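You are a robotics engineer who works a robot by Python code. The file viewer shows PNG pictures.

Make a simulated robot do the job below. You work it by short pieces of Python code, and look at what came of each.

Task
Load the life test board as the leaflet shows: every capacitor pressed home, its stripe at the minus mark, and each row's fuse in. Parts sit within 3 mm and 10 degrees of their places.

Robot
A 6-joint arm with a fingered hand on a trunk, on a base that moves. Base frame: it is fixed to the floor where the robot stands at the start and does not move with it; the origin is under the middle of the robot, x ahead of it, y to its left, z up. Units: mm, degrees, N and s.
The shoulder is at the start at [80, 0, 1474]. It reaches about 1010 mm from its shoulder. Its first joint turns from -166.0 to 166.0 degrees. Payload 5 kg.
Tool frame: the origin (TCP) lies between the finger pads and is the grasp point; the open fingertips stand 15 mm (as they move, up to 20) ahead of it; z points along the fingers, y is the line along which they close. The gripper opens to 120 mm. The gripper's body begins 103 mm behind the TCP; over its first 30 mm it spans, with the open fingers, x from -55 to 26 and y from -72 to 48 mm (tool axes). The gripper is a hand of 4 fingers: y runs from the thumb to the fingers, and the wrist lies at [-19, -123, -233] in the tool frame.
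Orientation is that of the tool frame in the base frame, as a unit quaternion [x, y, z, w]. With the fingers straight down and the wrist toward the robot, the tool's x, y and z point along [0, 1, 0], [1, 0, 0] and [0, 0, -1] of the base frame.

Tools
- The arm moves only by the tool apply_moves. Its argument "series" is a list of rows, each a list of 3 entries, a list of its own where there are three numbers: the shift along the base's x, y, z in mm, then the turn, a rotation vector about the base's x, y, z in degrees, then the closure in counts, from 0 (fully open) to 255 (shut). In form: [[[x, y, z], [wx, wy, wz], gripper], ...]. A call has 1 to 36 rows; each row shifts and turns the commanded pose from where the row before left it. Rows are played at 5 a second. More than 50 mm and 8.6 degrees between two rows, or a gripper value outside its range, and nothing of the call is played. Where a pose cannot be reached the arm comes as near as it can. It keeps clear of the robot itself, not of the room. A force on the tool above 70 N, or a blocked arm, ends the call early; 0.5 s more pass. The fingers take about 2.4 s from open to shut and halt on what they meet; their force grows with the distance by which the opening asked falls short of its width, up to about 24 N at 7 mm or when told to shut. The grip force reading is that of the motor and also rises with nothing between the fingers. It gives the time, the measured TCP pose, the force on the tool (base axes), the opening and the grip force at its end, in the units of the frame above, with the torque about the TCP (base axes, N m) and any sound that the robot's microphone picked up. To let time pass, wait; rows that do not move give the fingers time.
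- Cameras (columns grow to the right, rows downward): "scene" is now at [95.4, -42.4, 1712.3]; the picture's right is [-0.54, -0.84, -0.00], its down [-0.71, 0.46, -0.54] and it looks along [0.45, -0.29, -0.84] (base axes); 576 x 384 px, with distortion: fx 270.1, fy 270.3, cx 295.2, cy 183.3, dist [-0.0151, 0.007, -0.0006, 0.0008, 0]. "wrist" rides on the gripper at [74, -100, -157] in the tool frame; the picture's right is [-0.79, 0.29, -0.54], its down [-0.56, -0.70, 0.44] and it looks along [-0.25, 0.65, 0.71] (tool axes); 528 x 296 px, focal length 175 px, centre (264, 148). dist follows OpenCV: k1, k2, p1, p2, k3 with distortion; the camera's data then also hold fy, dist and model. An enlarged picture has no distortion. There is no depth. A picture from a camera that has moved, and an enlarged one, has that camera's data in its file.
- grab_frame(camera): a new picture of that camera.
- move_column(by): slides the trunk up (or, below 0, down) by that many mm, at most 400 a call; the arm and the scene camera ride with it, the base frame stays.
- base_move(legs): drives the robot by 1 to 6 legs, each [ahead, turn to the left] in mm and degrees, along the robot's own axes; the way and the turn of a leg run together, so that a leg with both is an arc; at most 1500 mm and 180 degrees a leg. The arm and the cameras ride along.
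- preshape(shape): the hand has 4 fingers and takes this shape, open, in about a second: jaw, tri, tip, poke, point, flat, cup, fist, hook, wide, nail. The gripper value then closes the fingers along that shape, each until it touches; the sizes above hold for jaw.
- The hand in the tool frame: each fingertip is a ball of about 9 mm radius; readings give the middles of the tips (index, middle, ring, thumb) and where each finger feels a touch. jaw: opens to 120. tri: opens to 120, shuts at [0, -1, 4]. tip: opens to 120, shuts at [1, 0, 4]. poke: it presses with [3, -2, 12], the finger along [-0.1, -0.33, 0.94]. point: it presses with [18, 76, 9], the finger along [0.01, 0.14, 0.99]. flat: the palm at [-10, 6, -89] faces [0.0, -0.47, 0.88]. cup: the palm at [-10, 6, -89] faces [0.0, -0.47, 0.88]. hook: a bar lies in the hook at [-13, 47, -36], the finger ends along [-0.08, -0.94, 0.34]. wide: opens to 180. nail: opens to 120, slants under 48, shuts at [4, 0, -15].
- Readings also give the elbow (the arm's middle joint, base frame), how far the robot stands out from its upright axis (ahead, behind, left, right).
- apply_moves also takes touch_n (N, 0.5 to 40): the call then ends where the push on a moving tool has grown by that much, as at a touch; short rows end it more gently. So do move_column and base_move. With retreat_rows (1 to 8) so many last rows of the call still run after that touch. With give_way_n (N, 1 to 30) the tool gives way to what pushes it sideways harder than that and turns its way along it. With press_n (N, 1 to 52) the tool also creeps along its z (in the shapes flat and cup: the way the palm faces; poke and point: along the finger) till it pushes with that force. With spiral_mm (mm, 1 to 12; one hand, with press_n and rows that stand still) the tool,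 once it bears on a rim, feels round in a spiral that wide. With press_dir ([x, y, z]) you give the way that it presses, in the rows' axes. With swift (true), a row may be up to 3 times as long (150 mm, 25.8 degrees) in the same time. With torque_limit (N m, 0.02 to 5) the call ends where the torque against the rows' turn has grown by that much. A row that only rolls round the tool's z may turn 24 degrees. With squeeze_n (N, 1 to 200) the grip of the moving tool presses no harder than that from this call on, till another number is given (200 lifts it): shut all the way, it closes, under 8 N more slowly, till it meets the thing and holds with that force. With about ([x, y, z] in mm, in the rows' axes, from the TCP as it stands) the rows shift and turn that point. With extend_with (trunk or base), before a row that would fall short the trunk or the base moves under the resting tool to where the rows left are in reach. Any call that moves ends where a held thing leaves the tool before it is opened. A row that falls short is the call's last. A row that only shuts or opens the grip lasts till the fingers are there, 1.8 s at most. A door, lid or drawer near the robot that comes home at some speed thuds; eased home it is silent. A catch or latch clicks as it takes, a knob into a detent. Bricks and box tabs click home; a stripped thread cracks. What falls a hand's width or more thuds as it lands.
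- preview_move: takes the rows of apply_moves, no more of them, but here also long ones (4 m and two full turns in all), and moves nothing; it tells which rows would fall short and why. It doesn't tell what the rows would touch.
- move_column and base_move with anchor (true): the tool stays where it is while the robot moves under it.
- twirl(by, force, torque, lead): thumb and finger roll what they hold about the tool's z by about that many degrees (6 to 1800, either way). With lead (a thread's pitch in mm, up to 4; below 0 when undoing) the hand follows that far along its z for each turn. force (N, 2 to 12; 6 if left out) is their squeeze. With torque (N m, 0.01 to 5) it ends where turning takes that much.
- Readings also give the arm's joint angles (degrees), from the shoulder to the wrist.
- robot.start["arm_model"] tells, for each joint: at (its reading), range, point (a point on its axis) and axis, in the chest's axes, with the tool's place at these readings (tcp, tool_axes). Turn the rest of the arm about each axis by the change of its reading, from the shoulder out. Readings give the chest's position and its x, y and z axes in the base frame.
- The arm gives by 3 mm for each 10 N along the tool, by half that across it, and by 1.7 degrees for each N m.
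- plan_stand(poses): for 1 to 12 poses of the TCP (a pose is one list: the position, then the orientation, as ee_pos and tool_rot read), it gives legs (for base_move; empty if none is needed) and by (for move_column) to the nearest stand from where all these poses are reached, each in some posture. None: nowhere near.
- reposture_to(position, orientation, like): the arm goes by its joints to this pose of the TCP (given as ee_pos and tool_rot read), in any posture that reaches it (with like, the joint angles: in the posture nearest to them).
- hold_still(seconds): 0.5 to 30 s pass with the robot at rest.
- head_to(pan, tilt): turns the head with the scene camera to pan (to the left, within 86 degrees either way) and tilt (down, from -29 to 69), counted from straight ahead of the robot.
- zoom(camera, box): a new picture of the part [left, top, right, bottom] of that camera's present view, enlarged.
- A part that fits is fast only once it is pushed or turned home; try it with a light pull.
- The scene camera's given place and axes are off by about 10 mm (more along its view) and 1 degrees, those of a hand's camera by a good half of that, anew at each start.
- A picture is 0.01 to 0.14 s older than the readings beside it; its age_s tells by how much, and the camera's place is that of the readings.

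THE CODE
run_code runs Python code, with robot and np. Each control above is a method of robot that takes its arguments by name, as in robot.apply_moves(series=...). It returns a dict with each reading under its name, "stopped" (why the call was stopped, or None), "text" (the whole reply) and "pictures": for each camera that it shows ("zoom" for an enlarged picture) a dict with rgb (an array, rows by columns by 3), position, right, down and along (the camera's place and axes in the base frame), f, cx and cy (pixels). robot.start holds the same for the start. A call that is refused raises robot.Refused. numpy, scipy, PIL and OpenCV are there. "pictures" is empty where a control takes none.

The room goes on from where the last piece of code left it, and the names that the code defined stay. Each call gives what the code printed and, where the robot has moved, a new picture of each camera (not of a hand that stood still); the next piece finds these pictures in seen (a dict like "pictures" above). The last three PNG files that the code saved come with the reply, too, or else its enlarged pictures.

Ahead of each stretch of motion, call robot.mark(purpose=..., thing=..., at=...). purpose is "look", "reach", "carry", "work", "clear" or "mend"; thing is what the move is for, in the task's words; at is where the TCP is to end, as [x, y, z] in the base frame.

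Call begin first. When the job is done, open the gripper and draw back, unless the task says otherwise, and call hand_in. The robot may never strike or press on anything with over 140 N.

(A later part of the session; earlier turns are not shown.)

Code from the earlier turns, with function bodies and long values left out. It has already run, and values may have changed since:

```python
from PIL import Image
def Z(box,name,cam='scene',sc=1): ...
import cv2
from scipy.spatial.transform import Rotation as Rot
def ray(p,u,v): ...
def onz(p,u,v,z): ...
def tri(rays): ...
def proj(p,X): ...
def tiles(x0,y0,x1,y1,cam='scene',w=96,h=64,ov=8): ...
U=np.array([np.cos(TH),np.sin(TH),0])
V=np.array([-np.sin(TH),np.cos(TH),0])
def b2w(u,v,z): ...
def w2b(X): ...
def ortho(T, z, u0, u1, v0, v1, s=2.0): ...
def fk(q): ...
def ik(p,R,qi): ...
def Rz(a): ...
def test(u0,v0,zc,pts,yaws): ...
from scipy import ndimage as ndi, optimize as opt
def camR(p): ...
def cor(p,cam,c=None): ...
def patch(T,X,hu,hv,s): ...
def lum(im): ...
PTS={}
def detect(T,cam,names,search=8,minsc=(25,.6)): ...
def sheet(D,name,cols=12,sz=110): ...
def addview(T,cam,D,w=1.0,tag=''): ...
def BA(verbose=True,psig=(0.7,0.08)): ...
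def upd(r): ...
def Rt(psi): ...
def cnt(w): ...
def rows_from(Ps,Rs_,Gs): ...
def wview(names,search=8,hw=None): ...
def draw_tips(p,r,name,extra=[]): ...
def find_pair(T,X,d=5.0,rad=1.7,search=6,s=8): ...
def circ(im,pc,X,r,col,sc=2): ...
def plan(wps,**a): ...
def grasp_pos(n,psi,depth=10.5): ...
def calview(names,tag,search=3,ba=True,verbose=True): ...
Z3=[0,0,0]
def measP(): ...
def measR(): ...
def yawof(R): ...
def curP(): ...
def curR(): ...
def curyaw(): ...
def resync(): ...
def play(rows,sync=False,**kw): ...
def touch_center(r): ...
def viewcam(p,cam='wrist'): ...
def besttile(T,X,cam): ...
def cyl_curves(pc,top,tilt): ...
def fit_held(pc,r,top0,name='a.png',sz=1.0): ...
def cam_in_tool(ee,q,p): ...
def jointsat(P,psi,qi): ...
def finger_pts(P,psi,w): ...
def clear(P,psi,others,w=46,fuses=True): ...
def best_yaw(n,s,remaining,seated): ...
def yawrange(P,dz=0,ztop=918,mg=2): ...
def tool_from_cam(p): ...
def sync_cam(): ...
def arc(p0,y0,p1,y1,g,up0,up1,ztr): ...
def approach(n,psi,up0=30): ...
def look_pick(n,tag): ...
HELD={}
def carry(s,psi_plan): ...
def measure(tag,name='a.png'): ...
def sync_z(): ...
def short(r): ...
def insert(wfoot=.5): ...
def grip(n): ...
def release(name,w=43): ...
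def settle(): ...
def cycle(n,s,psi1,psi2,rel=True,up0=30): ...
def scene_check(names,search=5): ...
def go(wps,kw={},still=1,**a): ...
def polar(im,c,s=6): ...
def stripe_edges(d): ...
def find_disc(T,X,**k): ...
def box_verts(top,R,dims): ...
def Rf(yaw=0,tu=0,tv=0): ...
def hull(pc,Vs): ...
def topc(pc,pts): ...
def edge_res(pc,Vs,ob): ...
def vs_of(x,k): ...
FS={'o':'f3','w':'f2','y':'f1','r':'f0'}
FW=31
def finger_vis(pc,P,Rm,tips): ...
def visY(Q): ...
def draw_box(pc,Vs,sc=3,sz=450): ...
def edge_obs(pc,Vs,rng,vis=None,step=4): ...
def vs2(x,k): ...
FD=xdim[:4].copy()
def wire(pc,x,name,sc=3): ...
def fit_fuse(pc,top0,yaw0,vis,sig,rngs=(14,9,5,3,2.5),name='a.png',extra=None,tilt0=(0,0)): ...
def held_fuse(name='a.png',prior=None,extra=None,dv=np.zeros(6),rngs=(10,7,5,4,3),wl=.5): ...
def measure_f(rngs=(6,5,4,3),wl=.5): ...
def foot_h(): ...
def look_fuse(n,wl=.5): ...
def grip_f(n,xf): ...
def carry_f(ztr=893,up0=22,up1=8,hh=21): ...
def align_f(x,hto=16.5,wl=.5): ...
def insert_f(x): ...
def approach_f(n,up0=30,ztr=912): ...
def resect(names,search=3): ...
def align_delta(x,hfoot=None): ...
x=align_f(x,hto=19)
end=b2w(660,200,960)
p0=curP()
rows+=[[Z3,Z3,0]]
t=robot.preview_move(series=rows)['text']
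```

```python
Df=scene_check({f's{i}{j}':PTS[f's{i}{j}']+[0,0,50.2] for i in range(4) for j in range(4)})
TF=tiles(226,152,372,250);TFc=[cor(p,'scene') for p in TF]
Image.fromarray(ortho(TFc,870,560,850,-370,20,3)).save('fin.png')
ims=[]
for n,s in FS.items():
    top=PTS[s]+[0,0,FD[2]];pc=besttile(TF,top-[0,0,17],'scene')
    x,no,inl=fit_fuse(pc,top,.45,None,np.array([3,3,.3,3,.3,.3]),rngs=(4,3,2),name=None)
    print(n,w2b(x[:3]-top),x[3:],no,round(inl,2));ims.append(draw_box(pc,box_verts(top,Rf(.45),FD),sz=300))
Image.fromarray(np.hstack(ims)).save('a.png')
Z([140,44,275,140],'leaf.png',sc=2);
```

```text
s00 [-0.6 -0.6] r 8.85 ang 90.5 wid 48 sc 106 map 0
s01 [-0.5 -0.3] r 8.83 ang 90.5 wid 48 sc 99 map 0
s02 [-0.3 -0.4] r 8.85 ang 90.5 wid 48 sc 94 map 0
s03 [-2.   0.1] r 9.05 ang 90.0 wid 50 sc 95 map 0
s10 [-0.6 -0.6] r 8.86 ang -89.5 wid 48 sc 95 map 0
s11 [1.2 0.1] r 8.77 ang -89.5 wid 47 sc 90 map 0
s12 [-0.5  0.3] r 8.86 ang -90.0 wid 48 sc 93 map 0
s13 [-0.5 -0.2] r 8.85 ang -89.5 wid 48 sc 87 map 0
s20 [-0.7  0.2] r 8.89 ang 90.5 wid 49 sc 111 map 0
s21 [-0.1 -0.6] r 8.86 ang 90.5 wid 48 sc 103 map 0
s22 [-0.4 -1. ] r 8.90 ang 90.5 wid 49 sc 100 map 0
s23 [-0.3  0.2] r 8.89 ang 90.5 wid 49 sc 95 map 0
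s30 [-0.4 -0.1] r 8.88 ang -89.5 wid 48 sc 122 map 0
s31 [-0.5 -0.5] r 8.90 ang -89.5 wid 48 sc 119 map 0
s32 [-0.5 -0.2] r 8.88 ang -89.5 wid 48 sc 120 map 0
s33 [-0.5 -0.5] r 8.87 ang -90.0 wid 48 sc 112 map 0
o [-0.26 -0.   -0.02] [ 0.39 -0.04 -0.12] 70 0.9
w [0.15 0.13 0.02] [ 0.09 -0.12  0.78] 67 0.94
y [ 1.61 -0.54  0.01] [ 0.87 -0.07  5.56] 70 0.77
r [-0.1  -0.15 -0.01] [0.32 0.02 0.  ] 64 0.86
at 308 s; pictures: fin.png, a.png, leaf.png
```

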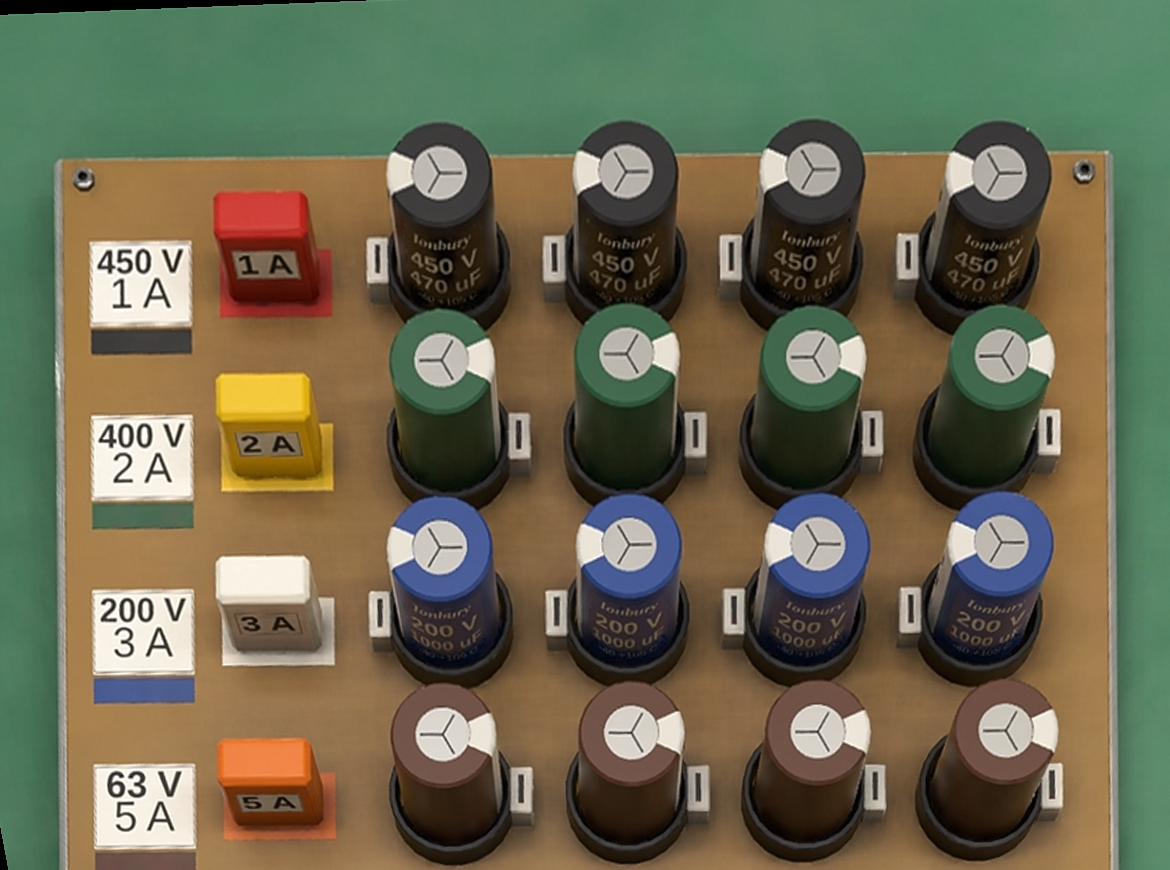

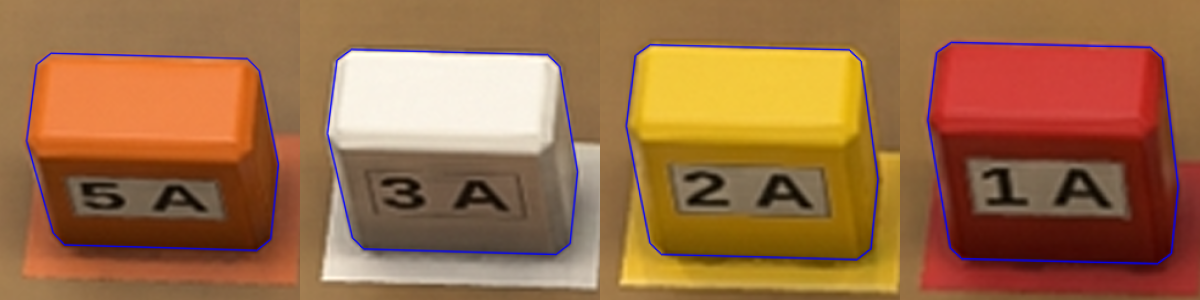

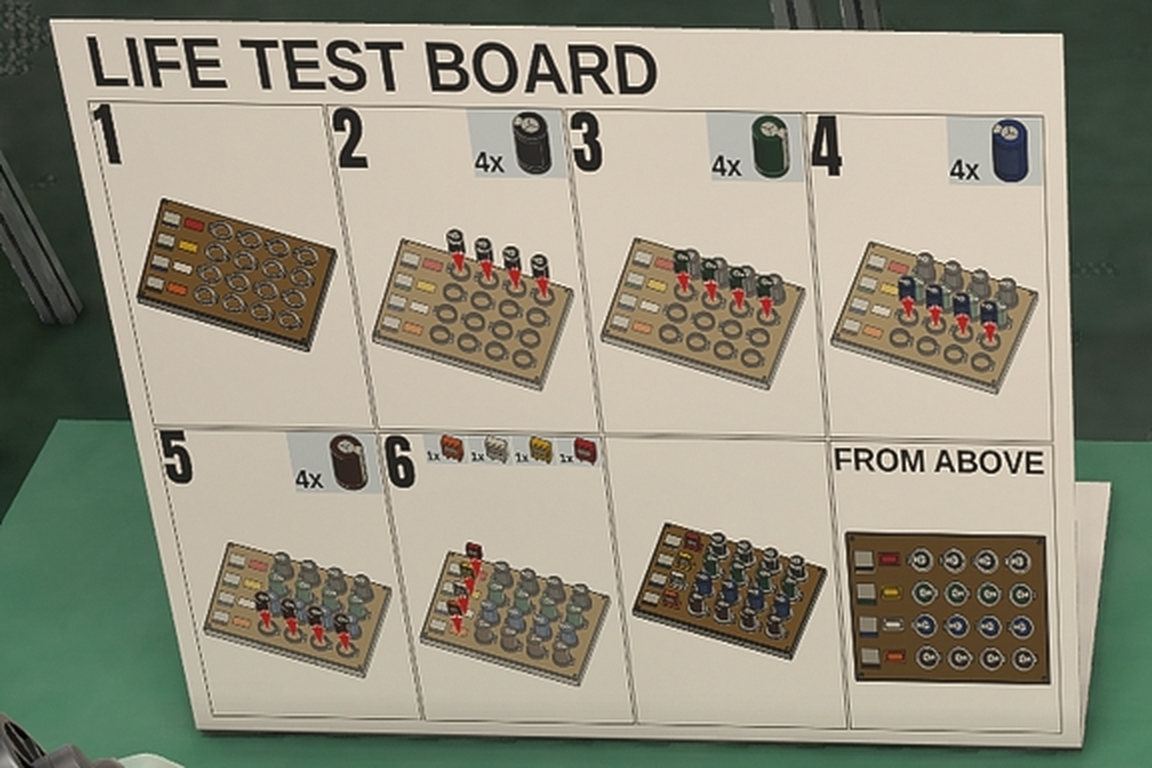

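```python
import os,glob
fs=sorted(glob.glob('*wrist*.png'));print(len(fs),fs[-8:])
im=Image.open(fs[-3]);print(im.size,im.info)
```

```text
0 []
Traceback (most recent call last):
  File "code81", line 4, in <module>
    im=Image.open(fs[-3]);print(im.size,im.info)
                  ~~^^^^
IndexError: list index out of range
at 308 s; pictures: none, as the robot has not moved
```

```python
pw_=cor(robot.grab_frame(camera='wrist')['pictures']['wrist'],'wrist')
print({s:np.round(proj(pw_,PTS[s]+[0,0,50])) for s in('s00','s10','s11','s03')})
ims=[]
for s in('s10','s11','s12','s02','s03'):
    pc=besttile(TF,PTS[s]+[0,0,25],'scene');sc=4
    im=cv2.resize(pc['rgb'],None,fx=sc,fy=sc,interpolation=cv2.INTER_CUBIC);im=np.clip(255*(im/255.)**.55,0,255).astype(np.uint8)
    q=(proj(pc,PTS[s]+[0,0,27])*sc).astype(int);im=np.pad(im,((400,400),(400,400),(0,0)));ims.append(im[q[1]+400-330:q[1]+400+330,q[0]+400-230:q[0]+400+230])
Image.fromarray(np.hstack(ims[:3])).save('a.png');Image.fromarray(np.hstack(ims[3:])).save('b.png')
# shape of the top disc: a lean changes its u/v ratio, a lift does not
for s,d in Df.items():
    Pm,th,rr=polar(d['im'],d['c']);L=Pm.min(-1);G=-np.gradient(ndi.gaussian_filter(L,(1,4)),axis=0);m=(rr>7.5)&(rr<10.5)
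    w=np.clip(G[m],0,None)**3;rad=(w*rr[m][:,None]).sum(0)/w.sum(0);ok=np.abs((th-d['ang']+180)%360-180)>32
    t=np.radians(th[ok]);A=np.stack([t*0+1,np.cos(t),np.sin(t),np.cos(2*t),np.sin(2*t)],1);c=np.linalg.lstsq(A,rad[ok],rcond=None)[0]
    v=PTS[s]+[0,0,50]-TFc[0]['position'];tn=(v@U)/-v[2]
    print(s,'ru %.2f rv %.2f'%(c[0]+c[3],c[0]-c[3]),'lean deg %.1f'%np.degrees(-2*c[3]/c[0]/tn))
```

```text
{'s00': array([384., 298.]), 's10': array([379., 335.]), 's11': array([403., 367.]), 's03': array([447., 382.])}
s00 ru 8.87 rv 8.96 lean deg 0.8
s01 ru 8.86 rv 8.94 lean deg 0.6
s02 ru 8.83 rv 8.97 lean deg 1.1
s03 ru 9.12 rv 8.99 lean deg -1.1
s10 ru 8.86 rv 8.98 lean deg 1.1
s11 ru 8.68 rv 8.98 lean deg 2.8
s12 ru 8.84 rv 9.01 lean deg 1.5
s13 ru 8.86 rv 8.98 lean deg 1.1
s20 ru 8.89 rv 8.97 lean deg 0.9
s21 ru 8.85 rv 8.96 lean deg 1.2
s22 ru 8.89 rv 8.94 lean deg 0.6
s23 ru 8.84 rv 8.98 lean deg 1.5
s30 ru 8.87 rv 8.97 lean deg 1.2
s31 ru 8.91 rv 8.95 lean deg 0.5
s32 ru 8.90 rv 8.95 lean deg 0.7
s33 ru 8.91 rv 8.94 lean deg 0.4
at 310 s; pictures: a.png, b.png
```

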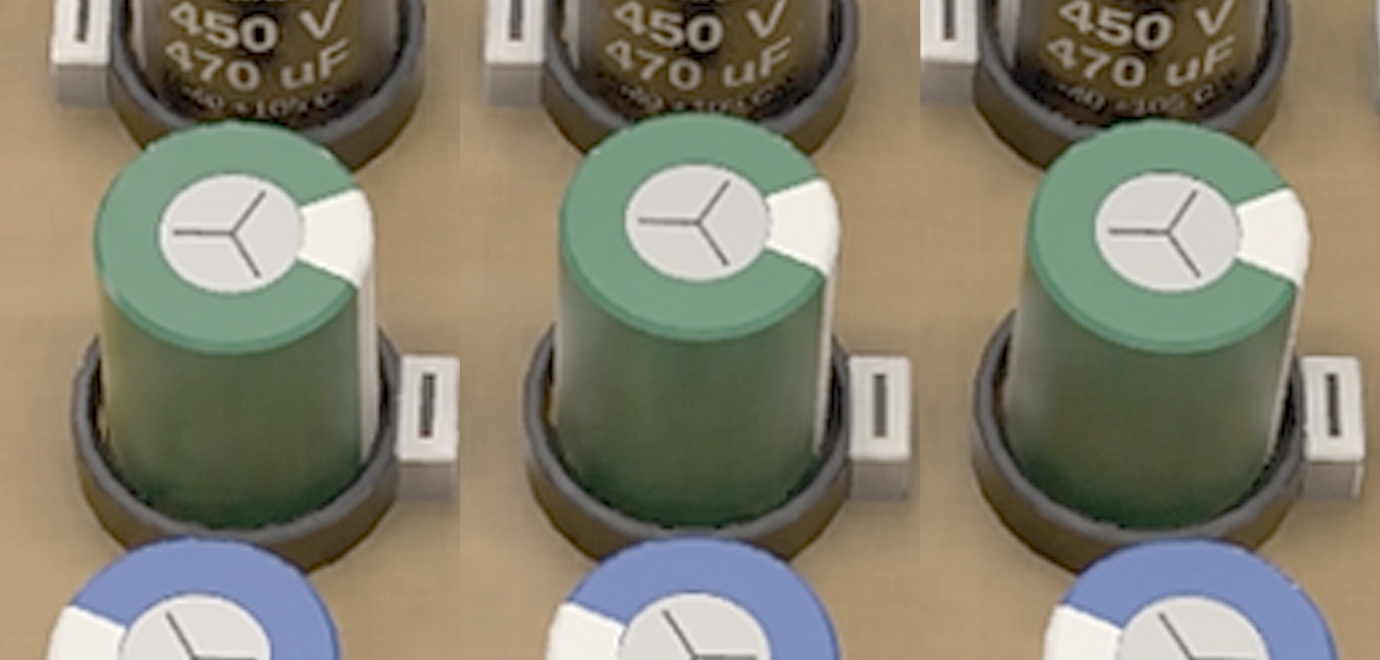

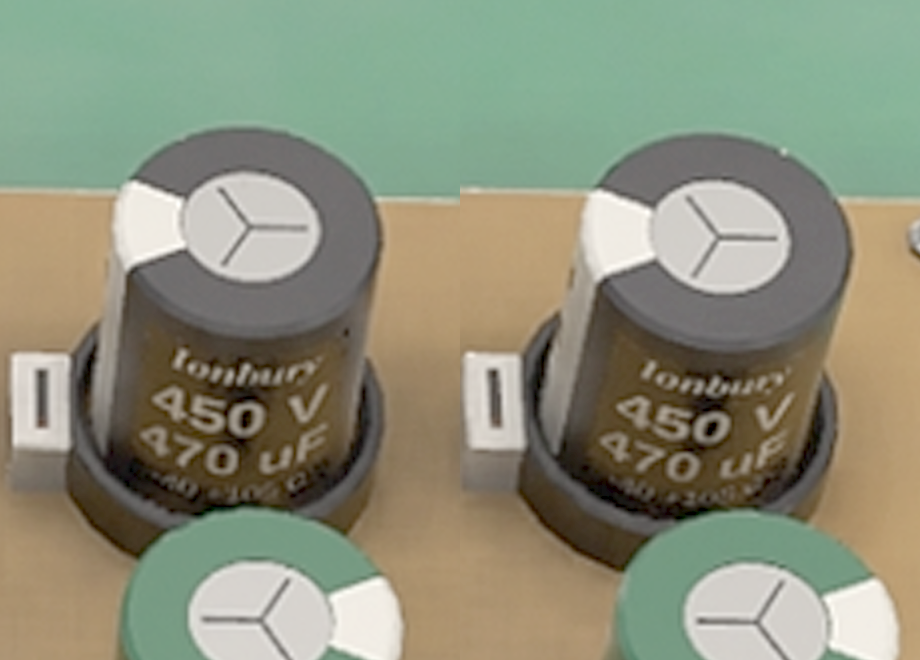

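```python
ims=[]
for n,s in FS.items():
    pc=besttile(TF,PTS[s]+[0,0,17],'scene');sc=8
    zz=45-np.arange(50*sc)/sc;vv=20-np.arange(40*sc)/sc
    Pp=PTS[s]-U*7.85+zz[:,None,None]*np.array([0,0,1.])+vv[None,:,None]*V
    q=proj(pc,Pp).astype(np.float32);im=cv2.remap(np.ascontiguousarray(pc['rgb']),q[...,0],q[...,1],cv2.INTER_CUBIC)
    for z in(0,10,20,30): cv2.line(im,(0,int((45-z)*sc)),(320,int((45-z)*sc)),(0,0,255),1)
    ims.append(im)
Image.fromarray(np.hstack(ims)).save('a.png')
```

```text
at 310 s; pictures: a.png
```

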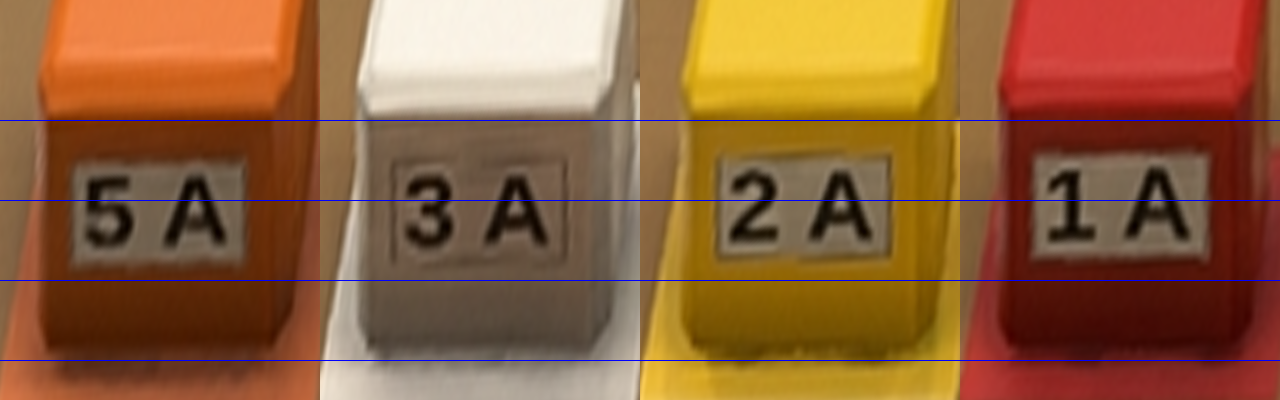

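Request:
hand_in()

```text
Handed in.
```

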